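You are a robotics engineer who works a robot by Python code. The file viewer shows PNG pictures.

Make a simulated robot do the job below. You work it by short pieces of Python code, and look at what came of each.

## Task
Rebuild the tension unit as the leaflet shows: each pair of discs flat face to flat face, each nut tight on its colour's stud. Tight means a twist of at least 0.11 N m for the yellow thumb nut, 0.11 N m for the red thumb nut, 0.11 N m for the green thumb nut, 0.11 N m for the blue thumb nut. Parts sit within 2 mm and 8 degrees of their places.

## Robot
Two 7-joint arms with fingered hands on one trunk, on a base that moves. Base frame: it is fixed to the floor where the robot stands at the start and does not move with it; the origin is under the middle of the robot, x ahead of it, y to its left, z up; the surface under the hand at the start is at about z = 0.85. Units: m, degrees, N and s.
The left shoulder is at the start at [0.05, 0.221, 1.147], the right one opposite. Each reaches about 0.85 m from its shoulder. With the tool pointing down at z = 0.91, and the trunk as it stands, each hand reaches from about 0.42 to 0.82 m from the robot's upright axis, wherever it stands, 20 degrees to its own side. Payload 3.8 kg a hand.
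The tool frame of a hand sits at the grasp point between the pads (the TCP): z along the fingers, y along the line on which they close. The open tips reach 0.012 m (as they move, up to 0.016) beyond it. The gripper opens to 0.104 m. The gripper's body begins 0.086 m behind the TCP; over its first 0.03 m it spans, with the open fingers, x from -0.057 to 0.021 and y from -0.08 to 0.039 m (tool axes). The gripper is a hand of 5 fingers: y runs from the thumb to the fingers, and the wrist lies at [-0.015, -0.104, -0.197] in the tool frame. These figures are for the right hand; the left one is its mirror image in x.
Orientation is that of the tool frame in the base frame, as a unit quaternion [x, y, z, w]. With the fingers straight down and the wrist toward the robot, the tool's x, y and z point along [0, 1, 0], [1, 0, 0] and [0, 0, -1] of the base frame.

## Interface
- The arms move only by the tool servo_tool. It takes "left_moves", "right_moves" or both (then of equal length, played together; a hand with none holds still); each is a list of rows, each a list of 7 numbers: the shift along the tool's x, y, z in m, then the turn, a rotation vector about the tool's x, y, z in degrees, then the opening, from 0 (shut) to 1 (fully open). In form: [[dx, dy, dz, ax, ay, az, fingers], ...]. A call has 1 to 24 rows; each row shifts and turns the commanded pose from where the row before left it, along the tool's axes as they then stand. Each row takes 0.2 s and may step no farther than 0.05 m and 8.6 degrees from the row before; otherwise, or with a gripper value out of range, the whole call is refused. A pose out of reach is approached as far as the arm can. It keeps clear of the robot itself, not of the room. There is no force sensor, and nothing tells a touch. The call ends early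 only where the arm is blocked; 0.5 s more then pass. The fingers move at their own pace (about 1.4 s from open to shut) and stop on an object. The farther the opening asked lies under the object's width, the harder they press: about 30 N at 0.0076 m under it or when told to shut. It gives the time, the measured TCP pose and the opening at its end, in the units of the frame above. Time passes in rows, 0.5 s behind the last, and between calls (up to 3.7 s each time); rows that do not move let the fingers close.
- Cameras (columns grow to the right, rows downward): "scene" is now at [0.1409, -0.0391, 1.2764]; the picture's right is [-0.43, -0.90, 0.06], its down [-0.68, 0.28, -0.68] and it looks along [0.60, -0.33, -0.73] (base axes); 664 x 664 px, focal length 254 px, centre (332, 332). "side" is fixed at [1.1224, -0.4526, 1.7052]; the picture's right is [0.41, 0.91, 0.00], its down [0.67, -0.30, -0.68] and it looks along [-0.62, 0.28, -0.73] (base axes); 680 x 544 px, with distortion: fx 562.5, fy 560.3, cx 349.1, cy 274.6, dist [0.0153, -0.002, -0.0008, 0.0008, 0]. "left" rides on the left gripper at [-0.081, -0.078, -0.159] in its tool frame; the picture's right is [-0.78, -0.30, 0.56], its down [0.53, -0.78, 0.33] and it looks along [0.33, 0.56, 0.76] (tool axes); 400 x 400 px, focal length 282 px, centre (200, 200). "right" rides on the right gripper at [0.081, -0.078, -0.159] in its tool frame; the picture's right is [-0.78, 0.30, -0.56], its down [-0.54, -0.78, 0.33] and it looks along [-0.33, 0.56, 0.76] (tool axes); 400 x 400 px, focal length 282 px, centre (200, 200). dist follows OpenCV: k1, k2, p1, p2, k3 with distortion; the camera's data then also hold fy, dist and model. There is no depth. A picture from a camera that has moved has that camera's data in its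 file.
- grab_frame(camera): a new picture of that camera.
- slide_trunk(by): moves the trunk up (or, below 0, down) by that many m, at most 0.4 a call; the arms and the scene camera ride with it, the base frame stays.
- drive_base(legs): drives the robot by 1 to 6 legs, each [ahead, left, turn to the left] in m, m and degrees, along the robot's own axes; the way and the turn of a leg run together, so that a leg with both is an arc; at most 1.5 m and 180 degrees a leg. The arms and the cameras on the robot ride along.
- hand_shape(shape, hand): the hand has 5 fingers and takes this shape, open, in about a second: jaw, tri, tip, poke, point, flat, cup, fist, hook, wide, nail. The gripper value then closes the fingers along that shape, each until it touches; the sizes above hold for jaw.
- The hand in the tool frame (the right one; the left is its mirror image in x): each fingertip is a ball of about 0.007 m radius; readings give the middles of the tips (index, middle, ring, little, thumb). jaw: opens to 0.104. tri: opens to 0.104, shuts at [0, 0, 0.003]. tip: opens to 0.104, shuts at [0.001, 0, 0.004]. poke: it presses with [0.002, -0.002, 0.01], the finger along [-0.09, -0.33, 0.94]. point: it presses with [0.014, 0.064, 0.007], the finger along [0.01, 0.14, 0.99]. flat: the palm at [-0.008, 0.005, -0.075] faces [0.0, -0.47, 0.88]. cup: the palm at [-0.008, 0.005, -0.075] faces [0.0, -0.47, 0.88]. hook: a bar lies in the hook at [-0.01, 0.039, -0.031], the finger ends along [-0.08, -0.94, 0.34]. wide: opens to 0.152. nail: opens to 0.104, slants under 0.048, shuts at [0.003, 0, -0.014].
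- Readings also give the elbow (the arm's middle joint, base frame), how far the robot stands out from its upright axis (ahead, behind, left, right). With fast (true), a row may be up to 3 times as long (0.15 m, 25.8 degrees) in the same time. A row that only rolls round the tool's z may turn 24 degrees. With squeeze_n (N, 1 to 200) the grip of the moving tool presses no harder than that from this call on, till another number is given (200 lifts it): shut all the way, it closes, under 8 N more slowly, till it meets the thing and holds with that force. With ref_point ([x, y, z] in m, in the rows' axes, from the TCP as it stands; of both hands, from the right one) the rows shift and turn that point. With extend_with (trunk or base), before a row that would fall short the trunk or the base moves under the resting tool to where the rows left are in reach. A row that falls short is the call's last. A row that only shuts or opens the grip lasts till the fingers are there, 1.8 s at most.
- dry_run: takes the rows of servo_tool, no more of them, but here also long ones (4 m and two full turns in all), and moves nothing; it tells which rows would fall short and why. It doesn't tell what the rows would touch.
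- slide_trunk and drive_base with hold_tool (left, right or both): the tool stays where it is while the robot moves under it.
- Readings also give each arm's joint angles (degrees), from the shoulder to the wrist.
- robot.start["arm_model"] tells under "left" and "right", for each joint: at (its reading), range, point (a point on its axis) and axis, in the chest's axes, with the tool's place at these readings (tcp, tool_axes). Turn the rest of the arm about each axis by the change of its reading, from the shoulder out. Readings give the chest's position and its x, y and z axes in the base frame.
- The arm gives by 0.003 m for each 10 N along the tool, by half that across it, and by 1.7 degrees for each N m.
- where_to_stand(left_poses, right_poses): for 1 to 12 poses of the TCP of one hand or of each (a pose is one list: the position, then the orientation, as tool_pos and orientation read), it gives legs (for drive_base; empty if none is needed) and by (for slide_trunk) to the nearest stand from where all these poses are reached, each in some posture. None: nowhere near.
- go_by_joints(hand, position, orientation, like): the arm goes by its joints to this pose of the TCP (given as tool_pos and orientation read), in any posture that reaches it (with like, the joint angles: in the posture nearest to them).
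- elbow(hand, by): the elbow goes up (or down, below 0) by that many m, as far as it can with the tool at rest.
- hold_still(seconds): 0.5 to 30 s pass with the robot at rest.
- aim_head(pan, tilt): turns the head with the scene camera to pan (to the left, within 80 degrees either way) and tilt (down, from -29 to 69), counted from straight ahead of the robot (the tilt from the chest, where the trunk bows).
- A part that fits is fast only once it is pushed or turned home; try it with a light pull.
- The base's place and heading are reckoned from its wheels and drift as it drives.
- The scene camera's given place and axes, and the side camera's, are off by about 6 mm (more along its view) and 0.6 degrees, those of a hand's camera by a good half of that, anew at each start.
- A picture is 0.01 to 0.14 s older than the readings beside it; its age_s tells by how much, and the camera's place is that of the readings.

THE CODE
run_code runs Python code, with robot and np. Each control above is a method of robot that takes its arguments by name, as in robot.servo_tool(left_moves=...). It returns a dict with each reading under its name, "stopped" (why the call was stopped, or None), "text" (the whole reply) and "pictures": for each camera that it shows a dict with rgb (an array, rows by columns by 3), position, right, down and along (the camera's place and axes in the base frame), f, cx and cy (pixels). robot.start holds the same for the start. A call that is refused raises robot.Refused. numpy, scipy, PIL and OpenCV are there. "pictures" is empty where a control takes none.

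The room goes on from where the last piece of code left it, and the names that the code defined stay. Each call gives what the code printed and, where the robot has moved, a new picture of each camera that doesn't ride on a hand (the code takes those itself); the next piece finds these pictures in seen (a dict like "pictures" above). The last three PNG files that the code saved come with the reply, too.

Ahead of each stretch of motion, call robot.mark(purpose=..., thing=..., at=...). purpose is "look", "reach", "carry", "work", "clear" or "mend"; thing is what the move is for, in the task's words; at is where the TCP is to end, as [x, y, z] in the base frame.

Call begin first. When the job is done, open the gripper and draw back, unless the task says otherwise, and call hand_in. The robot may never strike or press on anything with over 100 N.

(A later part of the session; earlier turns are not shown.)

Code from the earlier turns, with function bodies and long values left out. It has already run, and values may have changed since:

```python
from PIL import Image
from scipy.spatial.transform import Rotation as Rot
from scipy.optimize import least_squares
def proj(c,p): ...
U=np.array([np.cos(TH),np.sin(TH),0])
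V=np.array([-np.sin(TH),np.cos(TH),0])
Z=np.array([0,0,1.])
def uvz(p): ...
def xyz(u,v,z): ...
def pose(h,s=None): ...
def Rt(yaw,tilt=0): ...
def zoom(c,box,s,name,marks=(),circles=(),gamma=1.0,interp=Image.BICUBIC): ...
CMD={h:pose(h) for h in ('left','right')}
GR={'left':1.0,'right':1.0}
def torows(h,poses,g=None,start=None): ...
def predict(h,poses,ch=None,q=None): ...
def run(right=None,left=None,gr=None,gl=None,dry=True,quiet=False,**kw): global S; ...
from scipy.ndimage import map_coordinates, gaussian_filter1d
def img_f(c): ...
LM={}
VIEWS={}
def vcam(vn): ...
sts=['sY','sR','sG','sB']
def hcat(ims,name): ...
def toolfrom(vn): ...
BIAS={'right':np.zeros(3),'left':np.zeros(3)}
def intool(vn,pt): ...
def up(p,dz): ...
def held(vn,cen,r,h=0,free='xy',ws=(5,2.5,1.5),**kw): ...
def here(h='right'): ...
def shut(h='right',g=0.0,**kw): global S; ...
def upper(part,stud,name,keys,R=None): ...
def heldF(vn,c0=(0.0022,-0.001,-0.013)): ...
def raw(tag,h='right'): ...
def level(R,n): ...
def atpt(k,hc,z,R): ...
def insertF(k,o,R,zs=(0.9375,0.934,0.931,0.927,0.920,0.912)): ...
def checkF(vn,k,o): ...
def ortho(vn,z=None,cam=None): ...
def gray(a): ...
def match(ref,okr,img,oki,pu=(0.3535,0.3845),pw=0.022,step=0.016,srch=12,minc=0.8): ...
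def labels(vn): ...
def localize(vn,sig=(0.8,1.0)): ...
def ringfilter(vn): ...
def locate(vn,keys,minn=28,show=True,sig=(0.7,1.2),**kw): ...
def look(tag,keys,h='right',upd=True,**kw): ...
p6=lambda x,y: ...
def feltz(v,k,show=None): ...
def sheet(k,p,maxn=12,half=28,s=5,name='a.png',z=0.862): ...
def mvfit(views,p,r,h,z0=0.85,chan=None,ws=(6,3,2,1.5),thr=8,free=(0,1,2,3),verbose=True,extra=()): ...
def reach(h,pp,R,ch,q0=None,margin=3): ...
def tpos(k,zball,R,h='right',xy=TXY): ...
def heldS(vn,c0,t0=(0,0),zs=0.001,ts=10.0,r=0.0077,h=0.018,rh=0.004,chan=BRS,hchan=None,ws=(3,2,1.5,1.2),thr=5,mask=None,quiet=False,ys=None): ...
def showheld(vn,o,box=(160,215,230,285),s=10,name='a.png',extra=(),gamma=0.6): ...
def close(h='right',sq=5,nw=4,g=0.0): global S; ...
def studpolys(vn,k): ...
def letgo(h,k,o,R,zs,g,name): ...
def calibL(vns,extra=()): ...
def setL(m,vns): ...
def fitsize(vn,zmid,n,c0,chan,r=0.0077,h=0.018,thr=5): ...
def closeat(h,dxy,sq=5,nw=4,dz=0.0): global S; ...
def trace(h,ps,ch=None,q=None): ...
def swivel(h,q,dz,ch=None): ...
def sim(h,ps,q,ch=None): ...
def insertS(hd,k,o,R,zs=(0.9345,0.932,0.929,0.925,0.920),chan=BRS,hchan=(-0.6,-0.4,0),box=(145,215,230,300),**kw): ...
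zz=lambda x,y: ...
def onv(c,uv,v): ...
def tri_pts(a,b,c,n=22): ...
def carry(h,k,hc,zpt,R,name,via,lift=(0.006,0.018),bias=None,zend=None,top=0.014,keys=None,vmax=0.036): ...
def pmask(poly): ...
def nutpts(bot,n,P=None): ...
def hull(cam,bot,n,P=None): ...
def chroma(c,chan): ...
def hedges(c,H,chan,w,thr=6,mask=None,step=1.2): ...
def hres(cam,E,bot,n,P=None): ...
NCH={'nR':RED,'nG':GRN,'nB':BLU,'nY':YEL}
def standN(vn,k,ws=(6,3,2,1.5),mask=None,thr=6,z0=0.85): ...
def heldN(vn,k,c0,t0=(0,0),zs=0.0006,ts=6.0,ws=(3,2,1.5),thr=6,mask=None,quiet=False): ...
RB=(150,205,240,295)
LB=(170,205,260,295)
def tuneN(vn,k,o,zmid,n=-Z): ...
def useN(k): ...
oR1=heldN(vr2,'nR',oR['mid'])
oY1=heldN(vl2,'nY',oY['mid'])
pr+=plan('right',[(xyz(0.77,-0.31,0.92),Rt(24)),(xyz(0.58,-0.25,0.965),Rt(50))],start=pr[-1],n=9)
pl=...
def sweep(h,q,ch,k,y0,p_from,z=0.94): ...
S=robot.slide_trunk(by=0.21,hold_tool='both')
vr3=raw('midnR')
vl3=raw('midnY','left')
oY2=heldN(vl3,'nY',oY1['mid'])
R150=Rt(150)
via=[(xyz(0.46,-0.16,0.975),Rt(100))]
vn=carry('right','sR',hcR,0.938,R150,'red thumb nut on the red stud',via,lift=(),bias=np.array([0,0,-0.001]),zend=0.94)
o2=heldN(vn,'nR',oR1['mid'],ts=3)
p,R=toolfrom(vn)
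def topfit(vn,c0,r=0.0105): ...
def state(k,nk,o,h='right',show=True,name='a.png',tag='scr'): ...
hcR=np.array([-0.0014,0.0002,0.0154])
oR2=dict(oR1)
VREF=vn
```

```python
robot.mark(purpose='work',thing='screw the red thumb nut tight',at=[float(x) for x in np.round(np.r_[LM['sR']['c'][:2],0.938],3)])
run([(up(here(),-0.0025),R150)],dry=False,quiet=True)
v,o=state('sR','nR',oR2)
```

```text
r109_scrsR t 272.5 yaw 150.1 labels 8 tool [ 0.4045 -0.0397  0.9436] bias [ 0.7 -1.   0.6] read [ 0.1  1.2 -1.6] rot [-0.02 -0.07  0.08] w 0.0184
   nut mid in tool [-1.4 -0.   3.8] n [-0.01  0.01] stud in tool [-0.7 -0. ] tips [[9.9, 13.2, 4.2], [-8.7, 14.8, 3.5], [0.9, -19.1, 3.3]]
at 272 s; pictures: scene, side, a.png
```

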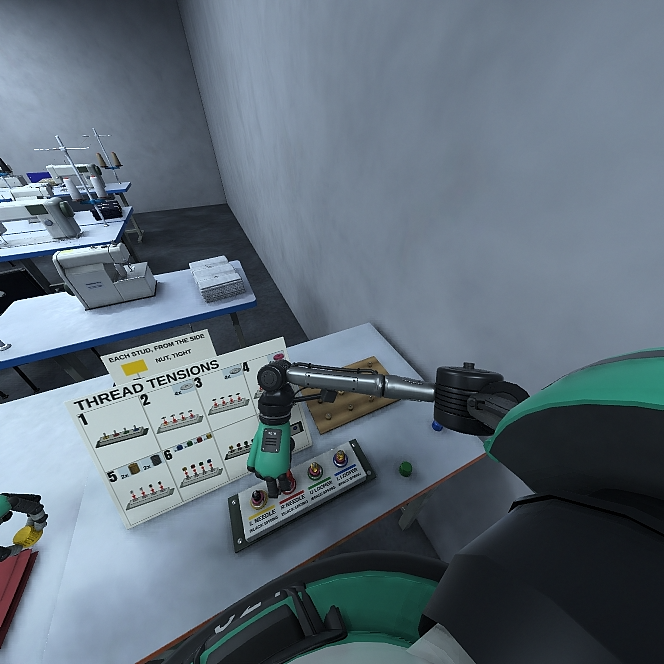

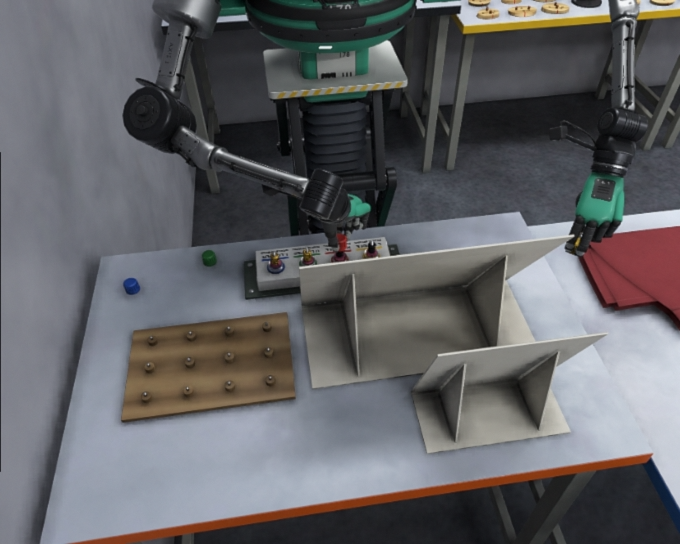

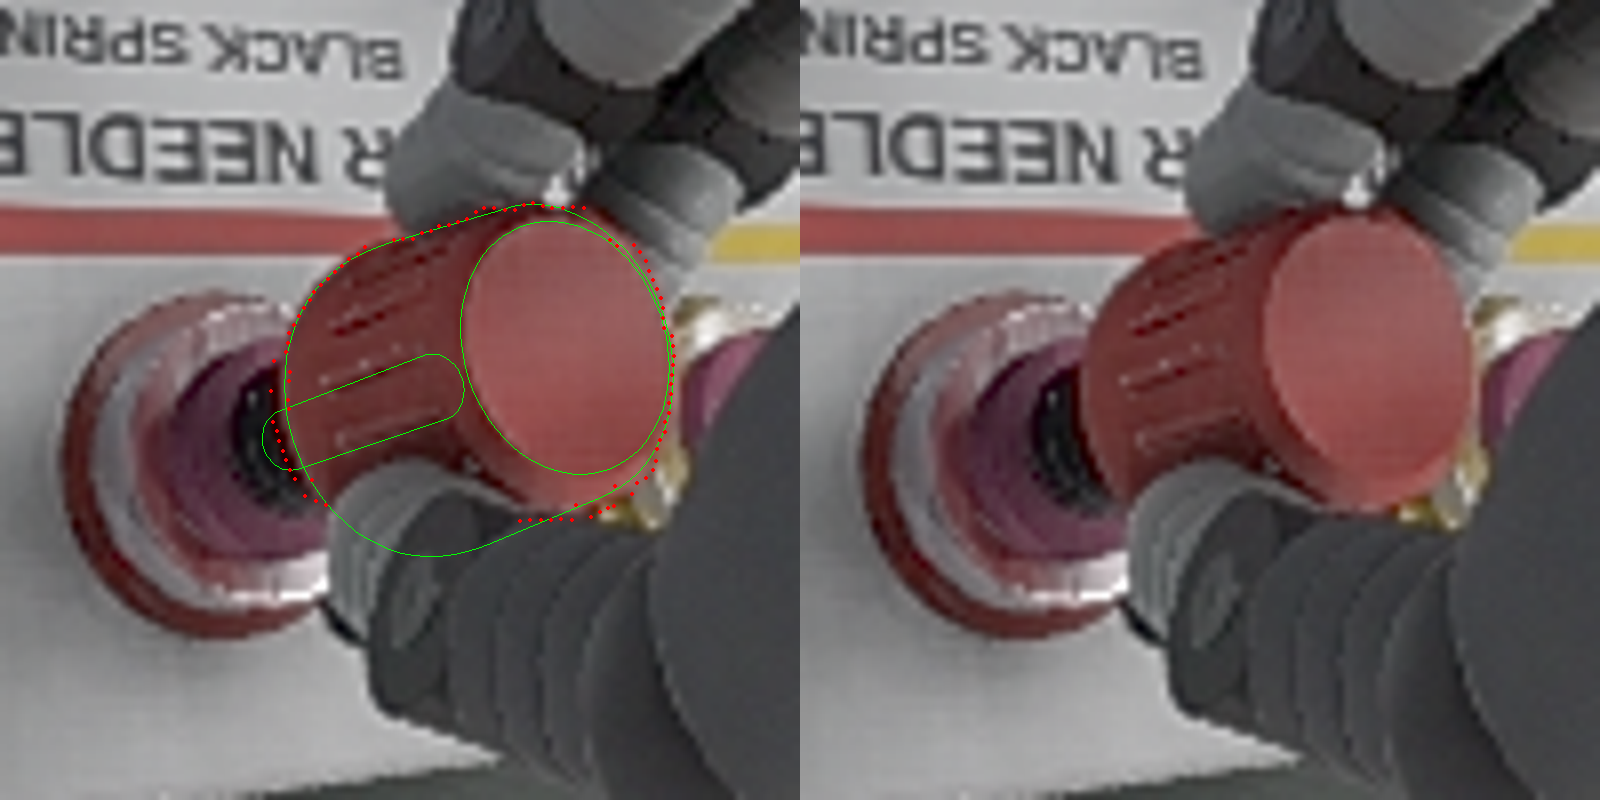

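```python
r_=robot.grab_frame(camera='right');print({k:v for k,v in r_.items() if k not in('pictures',)});print({k:v for k,v in r_['pictures']['right'].items() if k!='rgb'})
v,o=state('sR','nR',oR2,show=False)
for vv in (VREF,'r108_scrsR','r109_scrsR',v):
    cam=vcam(vv);print(vv,uvz(cam['position']),VIEWS[vv]['prms'],uvz(pose('right',VIEWS[vv]['S'])[0]),uvz(VIEWS[vv]['cmd'][0]))
```

```text
{'stopped': None, 'text': 'taken', 'taken': ''}
{'position': array([ 0.3743, -0.2562,  1.101 ]), 'right': array([0.3434, 0.7564, 0.5567]), 'down': array([ 0.9265, -0.1758, -0.3326]), 'along': array([-0.1536,  0.63  , -0.7612]), 'f': 281.6, 'cx': 200.0, 'cy': 200.0, 'age_s': 0.118}
r110_scrsR t 272.5 yaw 150.1 labels 8 tool [ 0.4045 -0.0397  0.9436] bias [ 0.7 -1.   0.6] read [ 0.1  1.2 -1.6] rot [-0.02 -0.07  0.08] w 0.0184
   nut mid in tool [-1.4 -0.   3.8] n [-0.01  0.01] stud in tool [-0.7 -0. ] tips [[9.9, 13.2, 4.2], [-8.7, 14.8, 3.5], [0.9, -19.1, 3.3]]
r107_oversR [ 0.4347 -0.1524  1.1131] 0.059351829814779655 [ 0.4022 -0.0408  0.9514] [ 0.4044 -0.0402  0.9544]
r108_scrsR [ 0.4343 -0.1501  1.1055] 0.04518614407725283 [ 0.4032 -0.038   0.9432] [ 0.4038 -0.0387  0.9456]
r109_scrsR [ 0.4343 -0.1505  1.1044] 0.04170901146164744 [ 0.4039 -0.0375  0.9415] [ 0.4038 -0.0387  0.9431]
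r110_scrsR [ 0.4343 -0.1505  1.1044] 0.04144206183518207 [ 0.4039 -0.0375  0.9415] [ 0.4038 -0.0387  0.9431]
at 272 s; pictures: none, as the robot has not moved
```

```python
BT={'right':[(-40,-0.6,1.8),(25,-0.6,0.7),(100,0.0,-0.9),(150,0.6,-1.0),(200,0.8,-0.8)],'left':[(-200,-0.5,1.0),(20,-0.5,1.0)]}
def bxy(h,y):
    T=np.array(BT[h]);return xyz(np.interp(y,T[:,0],T[:,1]),np.interp(y,T[:,0],T[:,2]),0)*1e-3
def yawof(h): R=CMD[h][1];y=np.degrees(np.arctan2(R[:,1]@V,R[:,1]@U));return (y+90)%360-90 if h=='right' else (y+270)%360-270
def spose(h,k,y,z,hxy):
    R=Rt(y);p=LM[k]['c']-R@np.r_[hxy,0]-bxy(h,y);p[2]=z;return p,R
def stroke(h,k,y1,dz=0.0,hxy=(-0.001,0.0),step=15,g=None,ease=True,extra=0,**kw):
    y0=yawof(h);z0=CMD[h][0][2];N=max(1,int(np.ceil(abs(y1-y0)/step*(1.15 if ease else 1))));t=np.arange(1,N+1)/N
    if ease and N>2: t=0.65*t+0.35*(0.5-0.5*np.cos(np.pi*t))
    ps=[spose(h,k,y0+(y1-y0)*a,z0+dz*a,hxy) for a in t];ps+=[ps[-1]]*extra
    q,e,cl=predict(h,ps);assert cl[0]>0.015 and e<0.002,(q,e,cl)
    rows=torows(h,ps,g)
    for r in rows: r[3]=r[4]=0.0
    d=robot.dry_run(**{h+'_moves':rows});assert 'every row is in reach' in d['text'],d['text']
    global S
    S=robot.servo_tool(**{h+'_moves':rows},**kw);CMD[h]=ps[-1];GR[h]=rows[-1][-1]
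    if S['stopped']: print('STOPPED',S['stopped']);raise RuntimeError('stopped')
print(np.round(torows('right',[spose('right','sR',135,here()[2],(-0.001,0))]),5))
stroke('right','sR',60,dz=0.0)
v,o=state('sR','nR',oR2)
```

```text
[[ 0.0001  0.      0.      0.      0.     15.      0.    ]]
r111_scrsR t 274.2 yaw 61.0 labels 10 tool [ 0.4039 -0.038   0.9423] bias [-0.4  0.6 -0.8] read [-0.5  2.7 -0.8] rot [0.06 0.09 1.  ] w 0.0179
   nut mid in tool [-1.8  0.2  3.8] n [0.   0.01] stud in tool [-1.4 -0.5] tips [[9.9, 13.2, 4.2], [-8.7, 14.8, 3.5], [-0.7, -18.8, 2.7]]
at 274 s; pictures: scene, side, a.png
```

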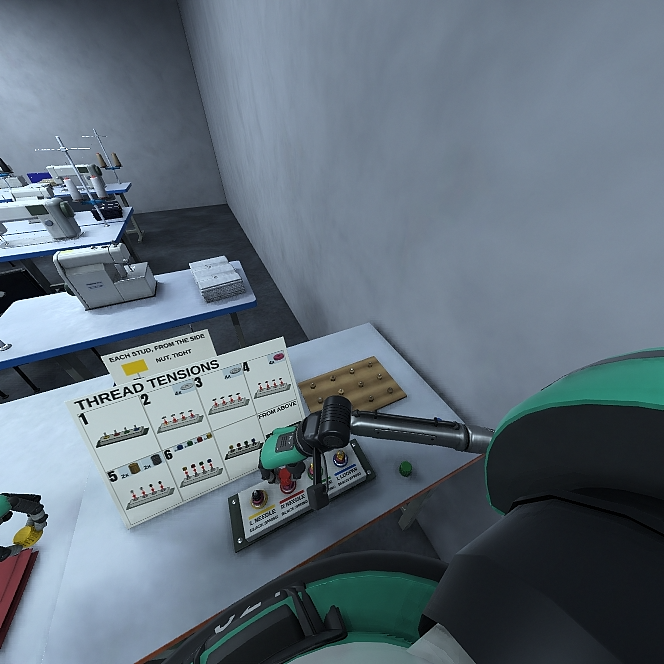

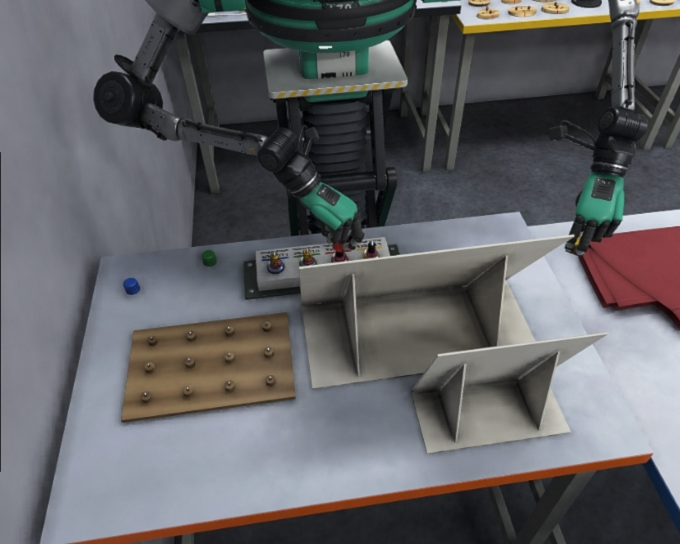

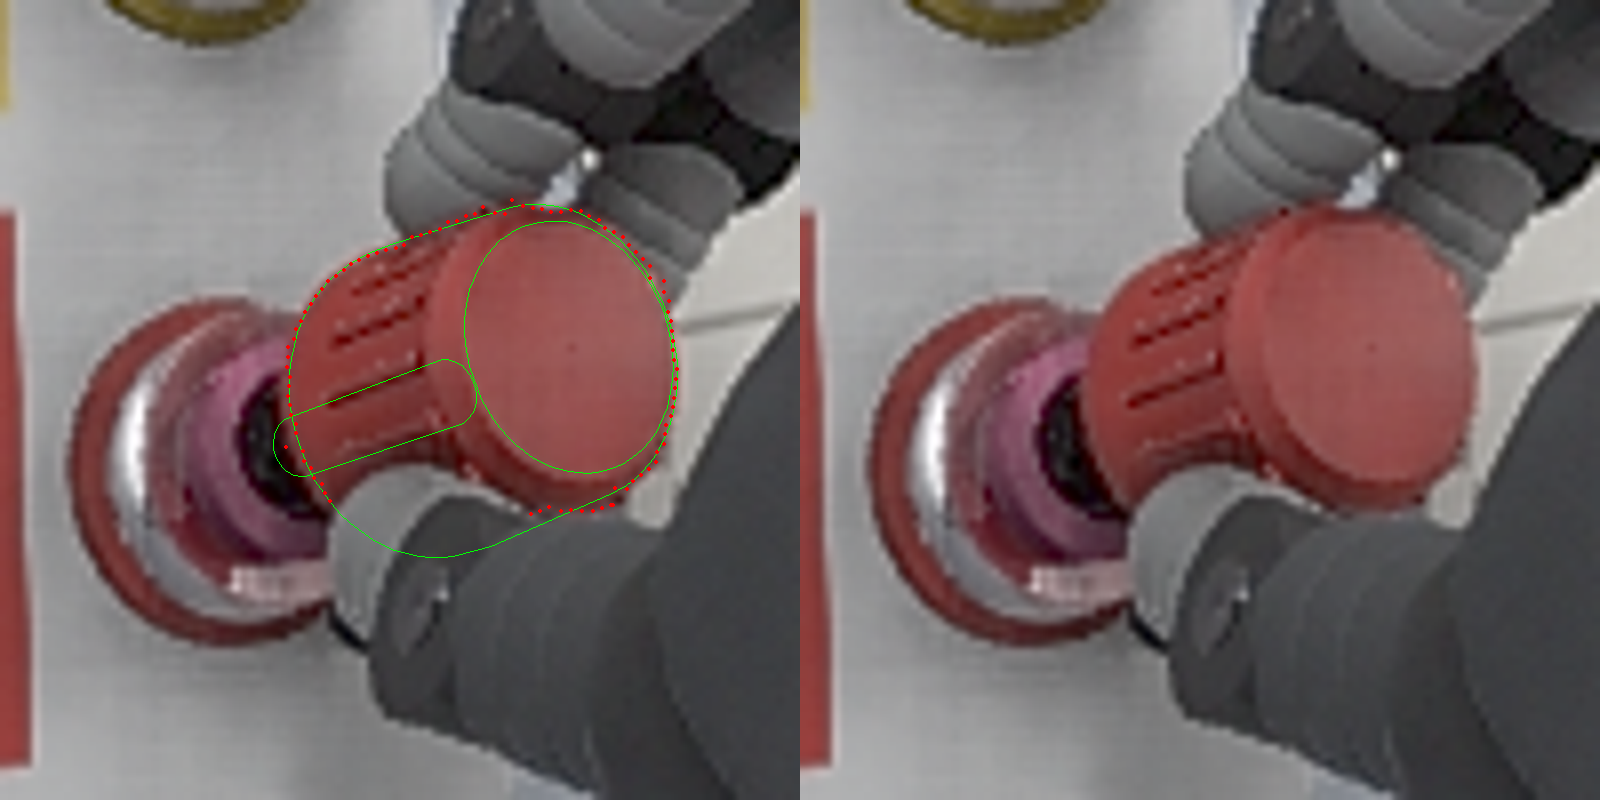

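```python
stroke('right','sR',-30,dz=-0.0015)
v,o=state('sR','nR',oR2)
```

```text
r112_scrsR t 276.1 yaw -29.7 labels 6 tool [ 0.407  -0.0382  0.9417] bias [1.1 1.7 0.2] read [-0.3  1.6  0.1] rot [-0.08 -0.13  0.27] w 0.0178
   nut mid in tool [-2.2 -0.7  3.8] n [0.01 0.02] stud in tool [-1.9 -1.5] tips [[8.5, 12.9, 3.6], [-8.7, 14.8, 3.5], [0.3, -19.8, 3.0]]
at 276 s; pictures: scene, side, a.png
```

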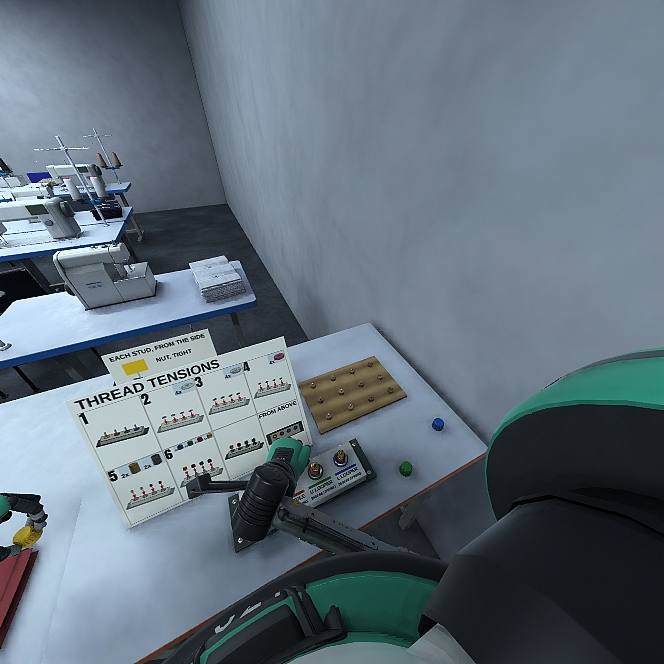

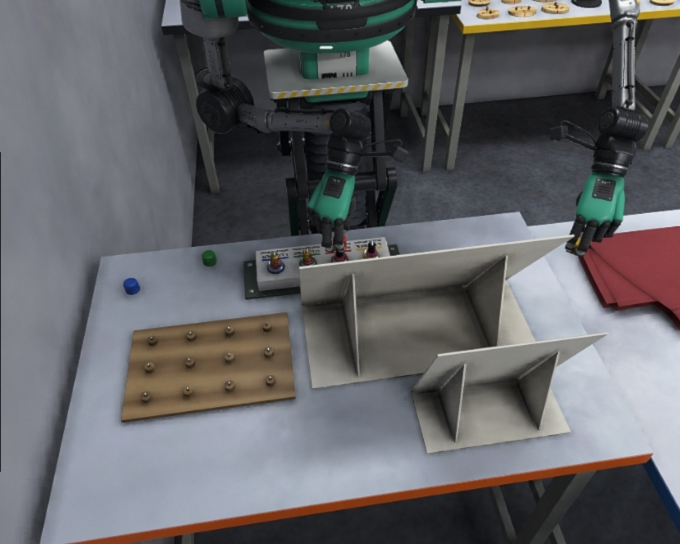

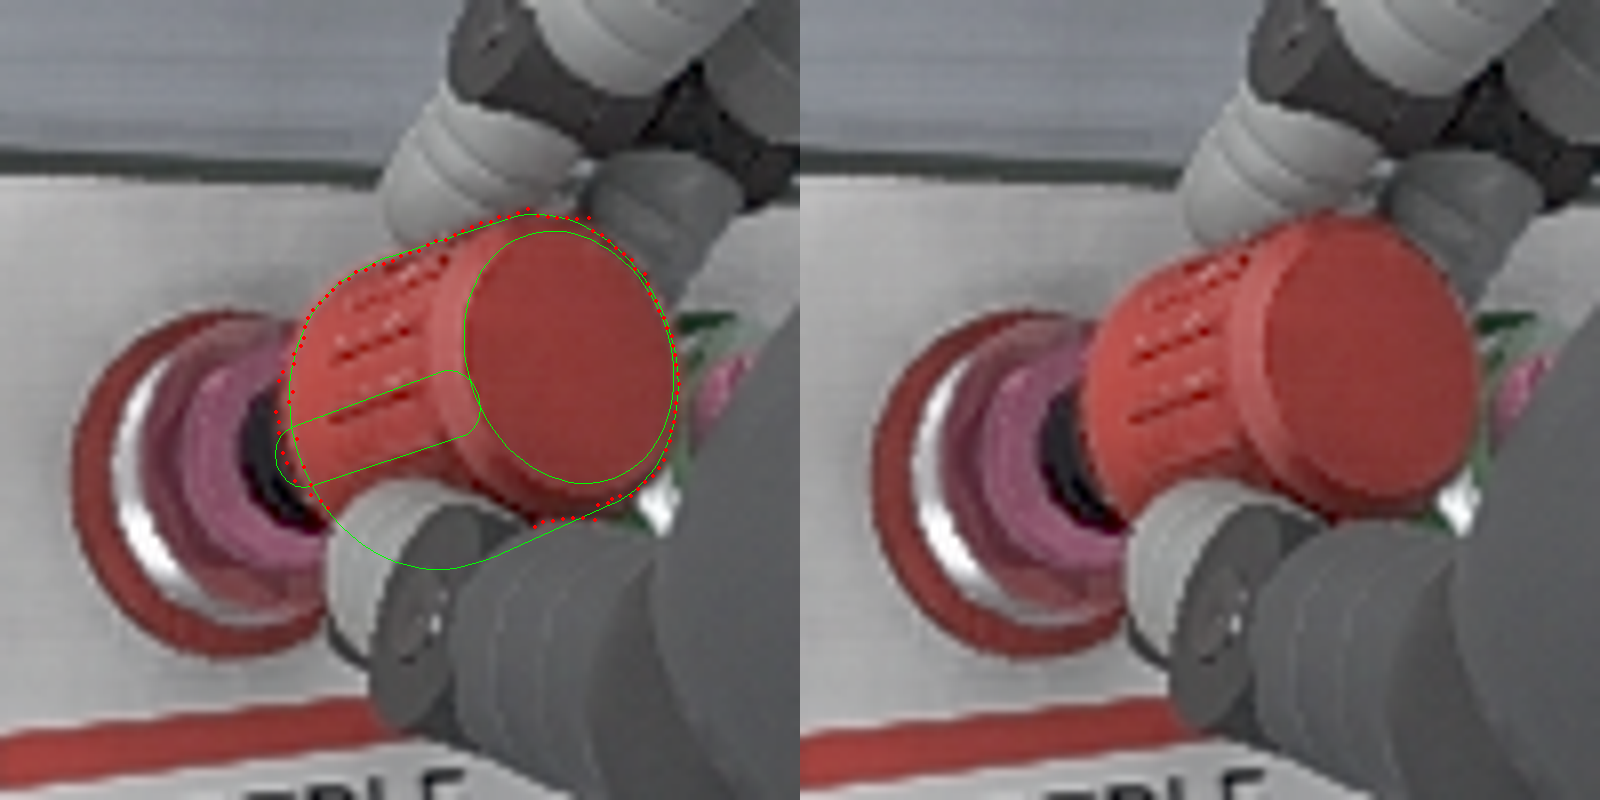

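```python
def nutz(vn,k,nk,z0,ws=(3,2,1.5),thr=6):
    """height of the nut's bottom, its axis taken to be the stud's"""
    cam=vcam(vn);c=VIEWS[vn]['c'];xy=LM[k]['c'][:2];x=np.array([z0*1e3,0.0])
    a=cam['position'][:2]-xy;side=np.array([-a[1],a[0]])/np.linalg.norm(a)
    b=lambda y:np.r_[xy+side*y[1]*1e-3,y[0]*1e-3]
    for w in ws:
        E=hedges(c,hull(cam,b(x),Z),NCH[nk],w,thr=thr)
        x=least_squares(lambda y:hres(cam,E,b(y),Z),x,loss='cauchy',f_scale=0.25*w).x
    return b(x),x[1]
def unwrap(vn,bot,n=360,r=0.013,zs=np.linspace(0.003,0.021,19)):
    cam=vcam(vn);im=img_f(VIEWS[vn]['c']).mean(-1);a0=np.arctan2((cam['position']-bot)@V,(cam['position']-bot)@U)
    ang=np.radians(np.round(np.degrees(a0))+np.arange(-80,80.1,1.0));rad=np.cos(ang)[:,None]*U+np.sin(ang)[:,None]*V
    out=[]
    for z in zs:
        uv=proj(cam,bot+r*rad+z*Z);out.append(map_coordinates(im,[uv[:,1]-0.5,uv[:,0]-0.5],order=3))
    return np.degrees(ang),np.array(out)[::-1]
rows=[]
for vv in ('r108_scrsR','r109_scrsR','r111_scrsR','r112_scrsR'):
    b,sdv=nutz(vv,'sR','nR',0.928);print(vv,round(b[2],4),round(sdv,2))
    ang,T=unwrap(vv,b);T=(T-T.mean())/T.std()*50+128;rows.append(np.clip(T,0,255))
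Image.fromarray(np.concatenate(rows).astype(np.uint8)).resize((161*8,19*4*8),Image.BICUBIC).save('a.png')
```

```text
r108_scrsR 0.9298 0.39
r109_scrsR 0.9289 0.46
r111_scrsR 0.9278 -0.2
r112_scrsR 0.9271 -0.31
at 276 s; pictures: a.png
```

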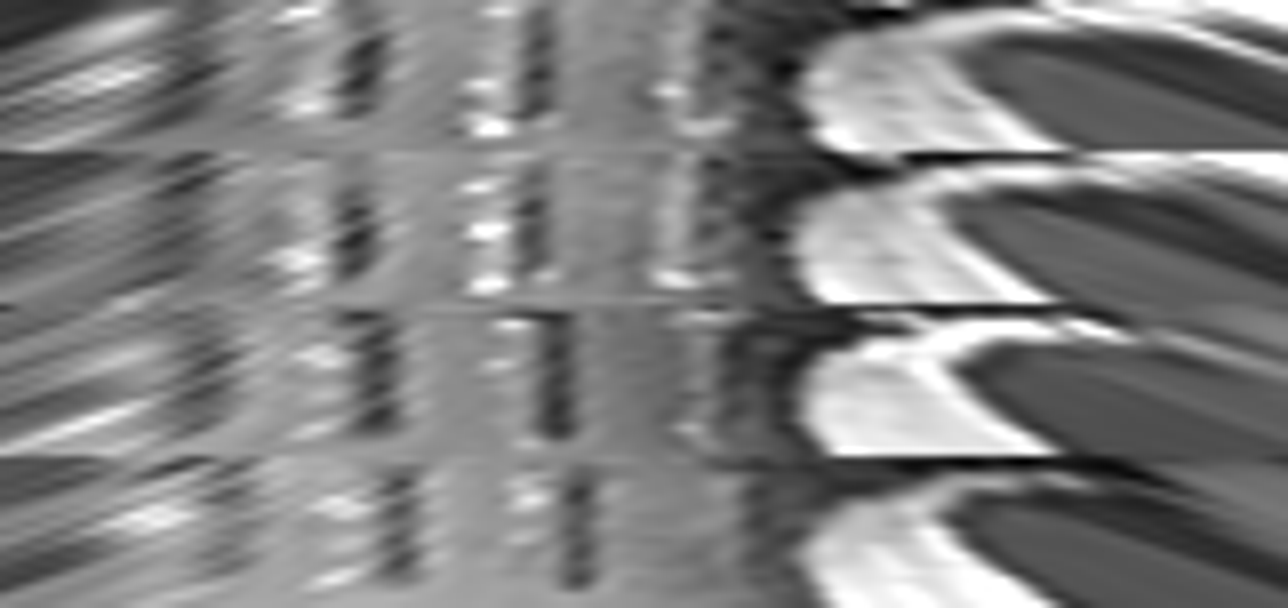

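```python
def ribs(vn,bot):
    """phase (deg, mod 22.5) of the ribs' middles, in the table frame"""
    ang,T=unwrap(vn,bot,zs=np.linspace(0.008,0.018,11));pr=T.mean(0);h=VIEWS[vn]['typ']
    sl=slice(22,98) if h=='right' else slice(63,139)
    pr=(pr-gaussian_filter1d(pr,9))[sl];a=ang[sl];wn=np.hanning(len(a)+8)[4:-4]
    c=(pr*wn*np.exp(-1j*np.radians(a)*16)).sum();return (-np.degrees(np.angle(c))/16)%22.5,abs(c)/wn.sum()
NZ_={}
def nstate(k,nk,h='right',name=None):
    vn=look('scr'+k,[s for s in sts if s!=k and s not in DONE],h=h,upd=False,show=False,sig=(2,1.5))
    p,R=toolfrom(vn);cp,cR=CMD[h];rv=Rot.from_matrix(R@cR.T).as_rotvec(degrees=True);rp,rR=pose(h)
    yaw=np.degrees(np.arctan2(R[:,1]@V,R[:,1]@U));b,sdv=nutz(vn,k,nk,NZ_.get(k,0.928));NZ_[k]=b[2];ph,am=ribs(vn,b)
    print(vn,'t',S['time_s'],'yaw %.1f'%yaw,'lab',len(VIEWS[vn]['pts']),'toolz %.4f'%p[2],'bias',(uvz(p-cp)*1e3).round(1),'rot',rv.round(2),'w',S[h+'_gripper_width'],'| nut z %.4f side %.1f rib %.1f rel %.1f amp %.1f'%(b[2],sdv,ph,(ph-yaw)%22.5,am),'stud in tool',(intool(vn,np.r_[LM[k]['c'][:2],p[2]-0.004])*1e3)[:2].round(1))
    VIEWS[vn]['bot']=b
    return vn,zoom(VIEWS[vn]['c'],(135,205,235,305) if h=='right' else (175,200,275,300),7,name,circles=[hull(vcam(vn),b,Z)],gamma=0.6)
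DONE=set()
for vv in ('r108_scrsR','r109_scrsR','r111_scrsR','r112_scrsR'):
    b,_=nutz(vv,'sR','nR',0.928);print(ribs(vv,b))
BT['right']=[(-40,0.6,1.7),(25,-0.4,1.0),(60,-0.4,0.4),(100,0.0,-0.7),(150,0.6,-1.0),(200,0.8,-0.8)]
HX=(-0.001,0.0)
shut('right',0.33)
va,ia=nstate('sR','nR')
stroke('right','sR',175,dz=0.0015,step=21)
vb,ib=nstate('sR','nR')
hcat([ia,ib],'a.png')
```

```text
(np.float64(15.478551240747919), np.float64(2.492809347960814))
(np.float64(15.23977111508286), np.float64(2.286044452468232))
(np.float64(16.963896193019316), np.float64(4.0500587390034))
(np.float64(18.716453809029762), np.float64(4.7727563520444996))
t 277.6 w 0.0361 [0.0089, 0.0238, 0.0034] [-0.0079, 0.0241, 0.0027] [-0.0001, -0.0257, 0.0031] None
r113_scrsR t 277.6 yaw -29.9 lab 6 toolz 0.9402 bias [ 1.8 -0.2 -1.4] rot [-0.1  -0.08  0.09] w 0.0361 | nut z 0.9271 side -0.1 rib 17.2 rel 2.1 amp 5.1 stud in tool [-0.6 -3. ]
r114_scrsR t 280.5 yaw 175.0 lab 8 toolz 0.9406 bias [ 1.8 -1.1 -2.4] rot [-0.11  0.07  0.02] w 0.0361 | nut z 0.9273 side 0.0 rib 18.6 rel 1.1 amp 2.3 stud in tool [-1.1  1.2]
at 280 s; pictures: scene, side, a.png
```

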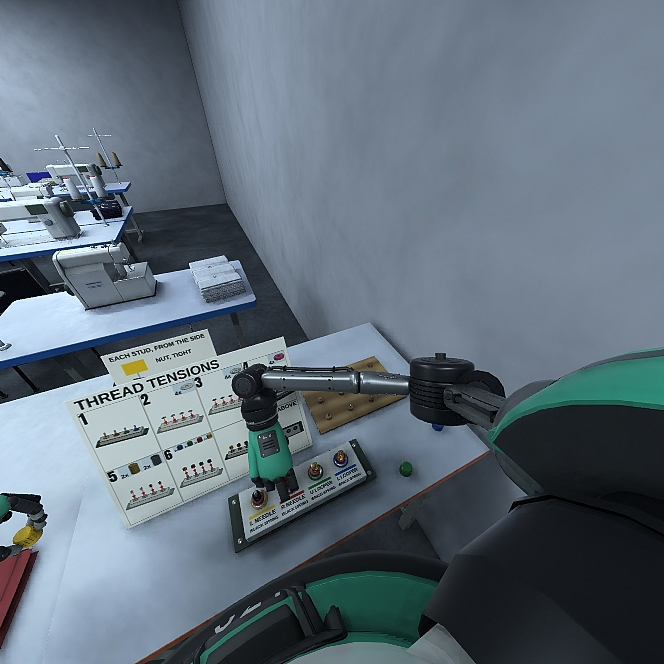

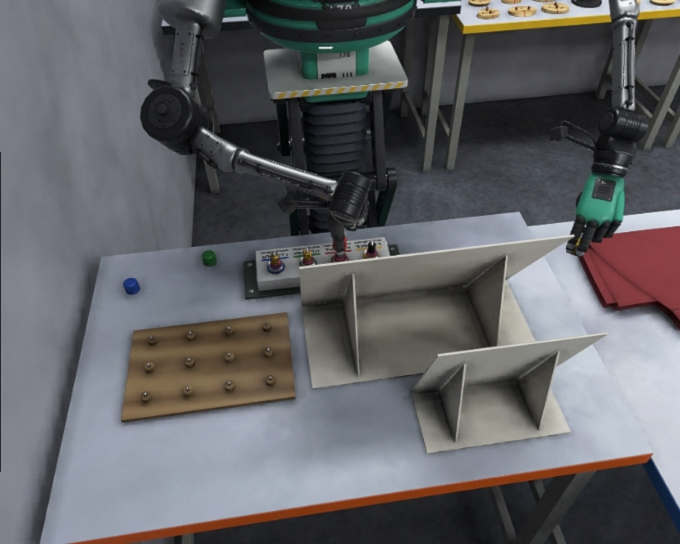

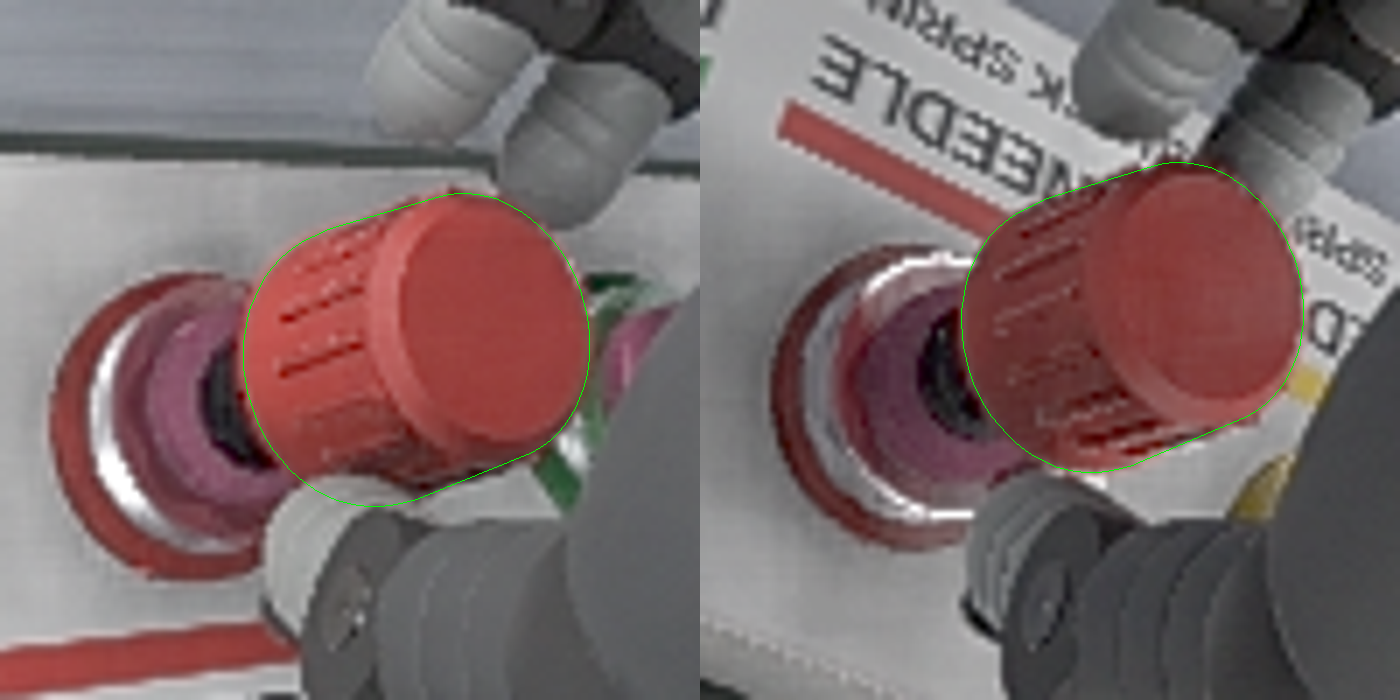

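```python
BT['right']=[(-40,1.8,-0.2),(60,0.9,-0.4),(150,0.9,-1.2),(175,1.4,-1.1),(200,1.6,-1.0)]
shut('right',0.0,squeeze_n=10)
va,ia=nstate('sR','nR')
stroke('right','sR',-40,dz=-0.0027,step=17)
vb,ib=nstate('sR','nR')
hcat([ia,ib],'a.png')
```

```text
t 282.0 w 0.0232 [0.008, 0.0172, 0.0041] [-0.0081, 0.0172, 0.0036] [-0.0002, -0.0177, 0.002] None
r115_scrsR t 282.0 yaw 175.0 lab 8 toolz 0.9409 bias [ 1.5 -0.9 -2.1] rot [0.01 0.05 0.03] w 0.0232 | nut z 0.9273 side 0.1 rib 19.0 rel 1.5 amp 2.2 stud in tool [-0.9  0.8]
r116_scrsR t 285.4 yaw -38.6 lab 6 toolz 0.9402 bias [ 2.  -0.4 -0.2] rot [-0.05 -0.24  1.38] w 0.0214 | nut z 0.9262 side -0.6 rib 11.6 rel 5.2 amp 4.9 stud in tool [-1.  -0.3]
at 285 s; pictures: scene, side, a.png
```

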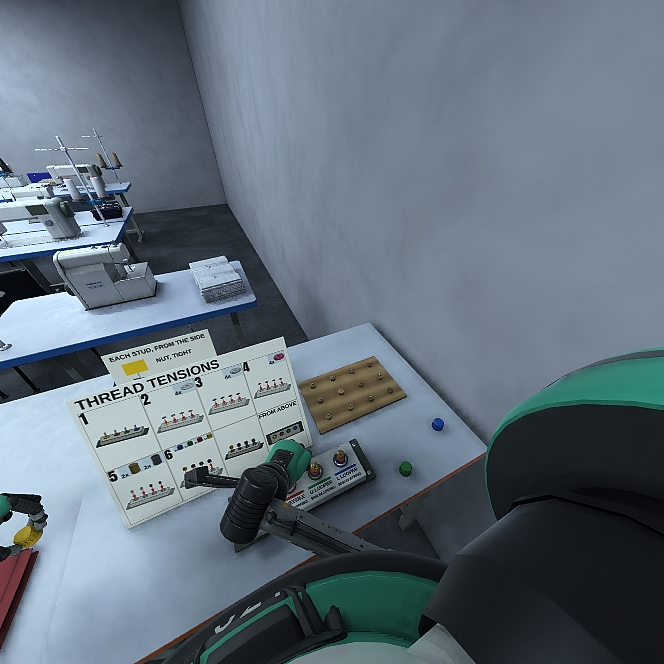

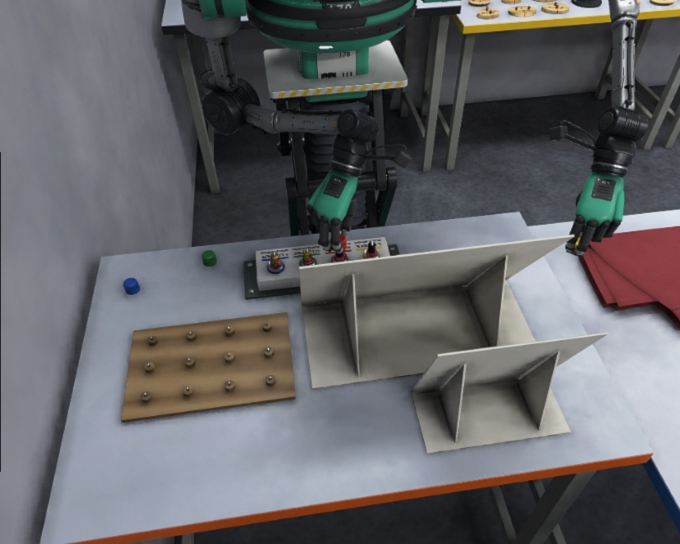

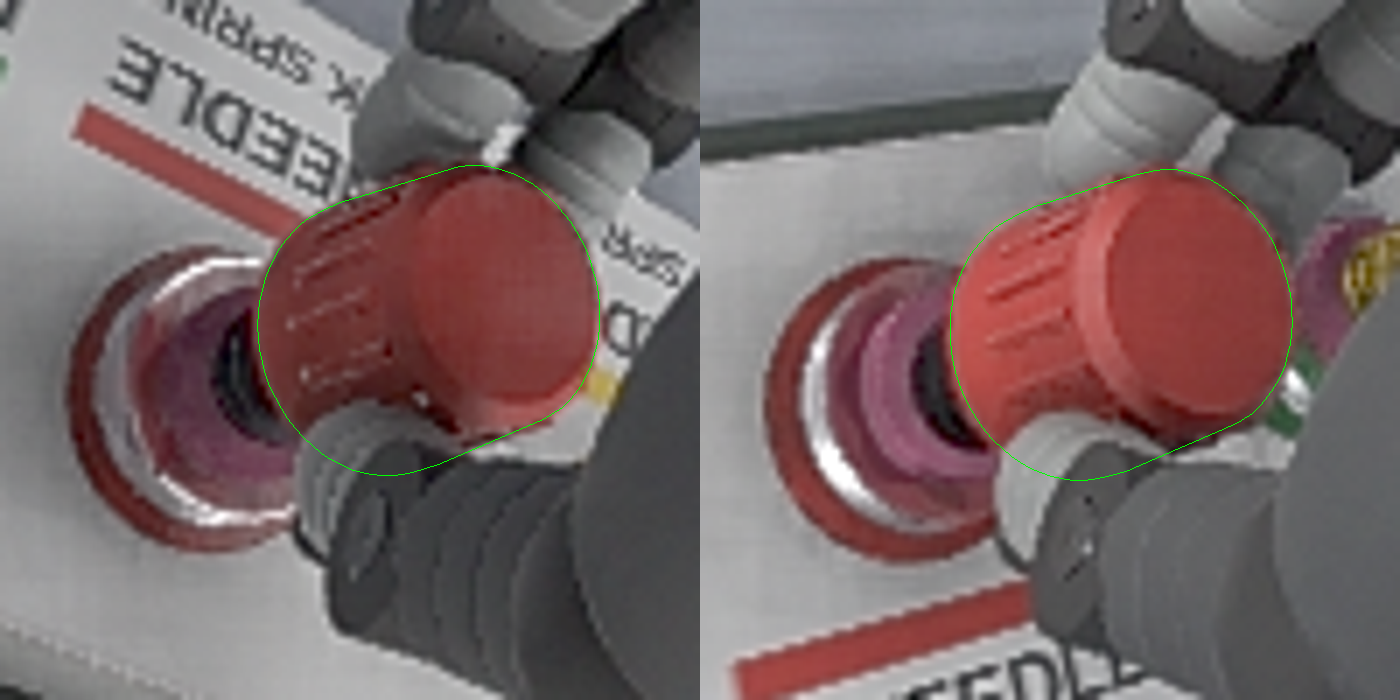

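```python
va,ia=nstate('sR','nR');print(S['right_fingertips'])
shut('right',0.33)
vb,ib=nstate('sR','nR')
hcat([ia,ib],'a.png')
```

```text
r117_scrsR t 285.4 yaw -38.6 lab 6 toolz 0.9402 bias [ 2.  -0.4 -0.2] rot [-0.05 -0.24  1.39] w 0.0214 | nut z 0.9262 side -0.5 rib 11.3 rel 4.9 amp 4.8 stud in tool [-1.  -0.3]
[[0.0091, 0.0155, 0.0039], [-0.0096, 0.0151, 0.0033], [-0.0247, -0.0037, -0.0649], [-0.0371, -0.0057, -0.0704], [-0.0007, -0.0186, 0.0019]]
t 286.9 w 0.0356 [0.0092, 0.0235, 0.0042] [-0.009, 0.0235, 0.0035] [-0.0001, -0.0244, 0.0036] None
r118_scrsR t 286.9 yaw -40.1 lab 5 toolz 0.9387 bias [ 2.7  0.3 -1.7] rot [-0.19 -0.04 -0.06] w 0.0356 | nut z 0.9262 side -0.4 rib 9.7 rel 4.8 amp 4.8 stud in tool [-1.9 -0.4]
at 287 s; pictures: scene, side, a.png
```

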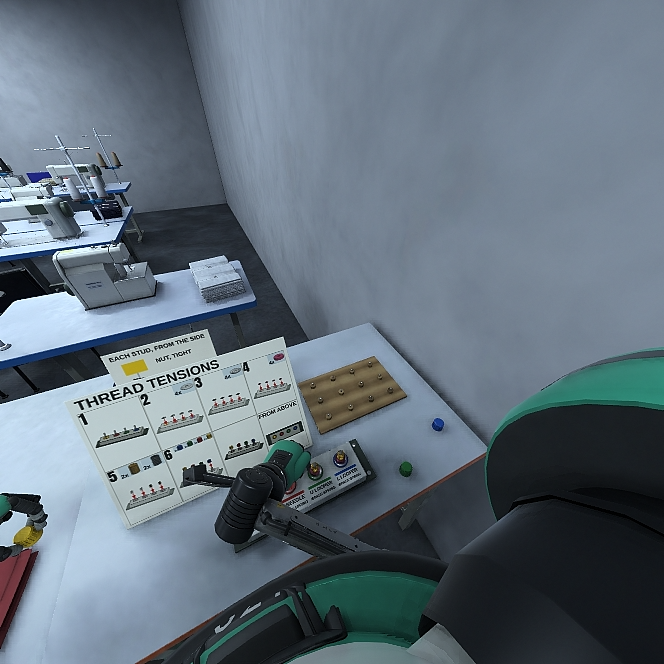

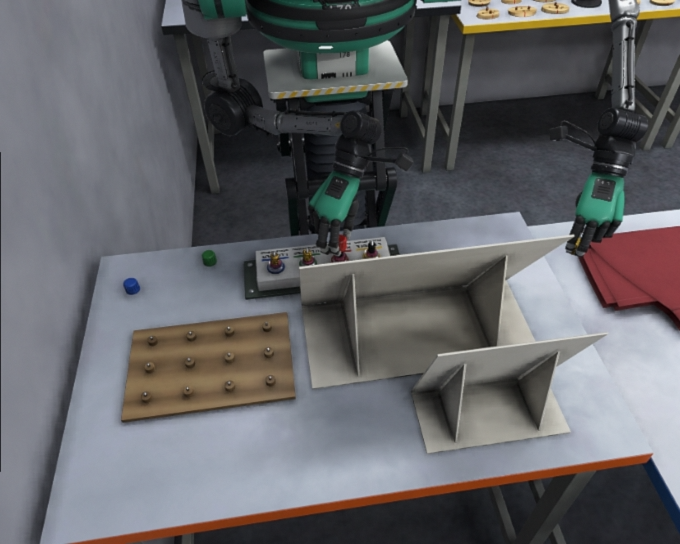

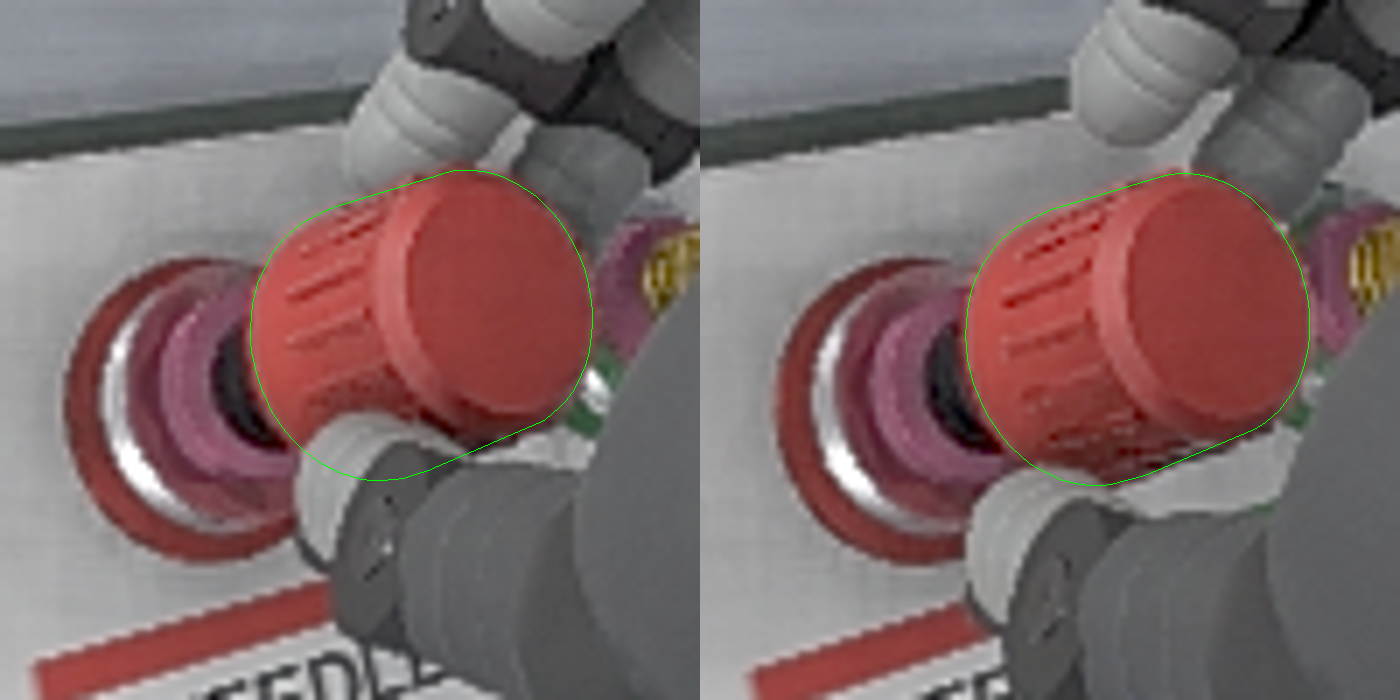

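```python
def srows(h,k,y0,y1,z0,z1,N,ez,hxy):
    t=np.arange(1,N+1)/N;t=(1-ez)*t+ez*(0.5-0.5*np.cos(np.pi*t))
    return [spose(h,k,y0+(y1-y0)*a,z0+(z1-z0)*a,hxy) for a in t]
def cycle(h,k,ya,yb,za,zb,sq=10,go_=0.33,hxy=(-0.001,0.0),nb=None,nf=None):
    """open, wind back to ya, grip, turn to yb"""
    global S
    y0=yawof(h);p0,R0=CMD[h];ps=[];g=[]
    if GR[h]<0.1: ps.append((p0,R0));g.append(go_)
    nb=nb or int(np.ceil(abs(ya-y0)/21.6));back=srows(h,k,y0,ya,p0[2],za,nb,0.17,hxy);ps+=back;g+=[go_]*nb
    ps.append(ps[-1]);g.append(0.0)
    nf=nf or min(24-len(ps),int(np.ceil(abs(yb-ya)/16)));ps+=srows(h,k,ya,yb,za,zb,nf,0.4,hxy);g+=[0.0]*nf
    q,e,cl=predict(h,ps);assert cl[0]>0.015 and e<0.002,(q,e,cl)
    rows=torows(h,ps,g)
    for r in rows:
        r[3]=r[4]=0.0
        if abs(r[5])<1e-6: r[:6]=[0.0]*6
    d=robot.dry_run(**{h+'_moves':rows});assert 'every row is in reach' in d['text'],d['text']
    S=robot.servo_tool(**{h+'_moves':rows},squeeze_n=sq);CMD[h]=ps[-1];GR[h]=0.0
    if S['stopped']: print('STOPPED',S['stopped']);raise RuntimeError('stopped')
cycle('right','sR',175,-40,0.9435,0.9413)
va,ia=nstate('sR','nR');print(S['right_fingertips'],S['right_joint angles'])
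ims=[ia]
if NZ_['sR']<0.9255:
    cycle('right','sR',175,-40,0.9428,0.9406)
    vb,ib=nstate('sR','nR');print(S['right_fingertips']);ims.append(ib)
hcat(ims,'a.png')
```

```text
r119_scrsR t 293.4 yaw -39.8 lab 6 toolz 0.9408 bias [ 2.2  0.9 -0.5] rot [-0.1  -0.31  0.16] w 0.0203 | nut z 0.9257 side -0.5 rib 4.6 rel 21.9 amp 4.2 stud in tool [-2.1  0.4]
[[0.0091, 0.0153, 0.003], [-0.0091, 0.016, 0.0033], [-0.0249, -0.0034, -0.0644], [-0.0371, -0.0052, -0.0705], [0.0004, -0.0181, 0.0032]] [-4.9, 5.4, -48.3, 113.6, -38.6, -101.8, 79.2]
at 293 s; pictures: scene, side, a.png
```

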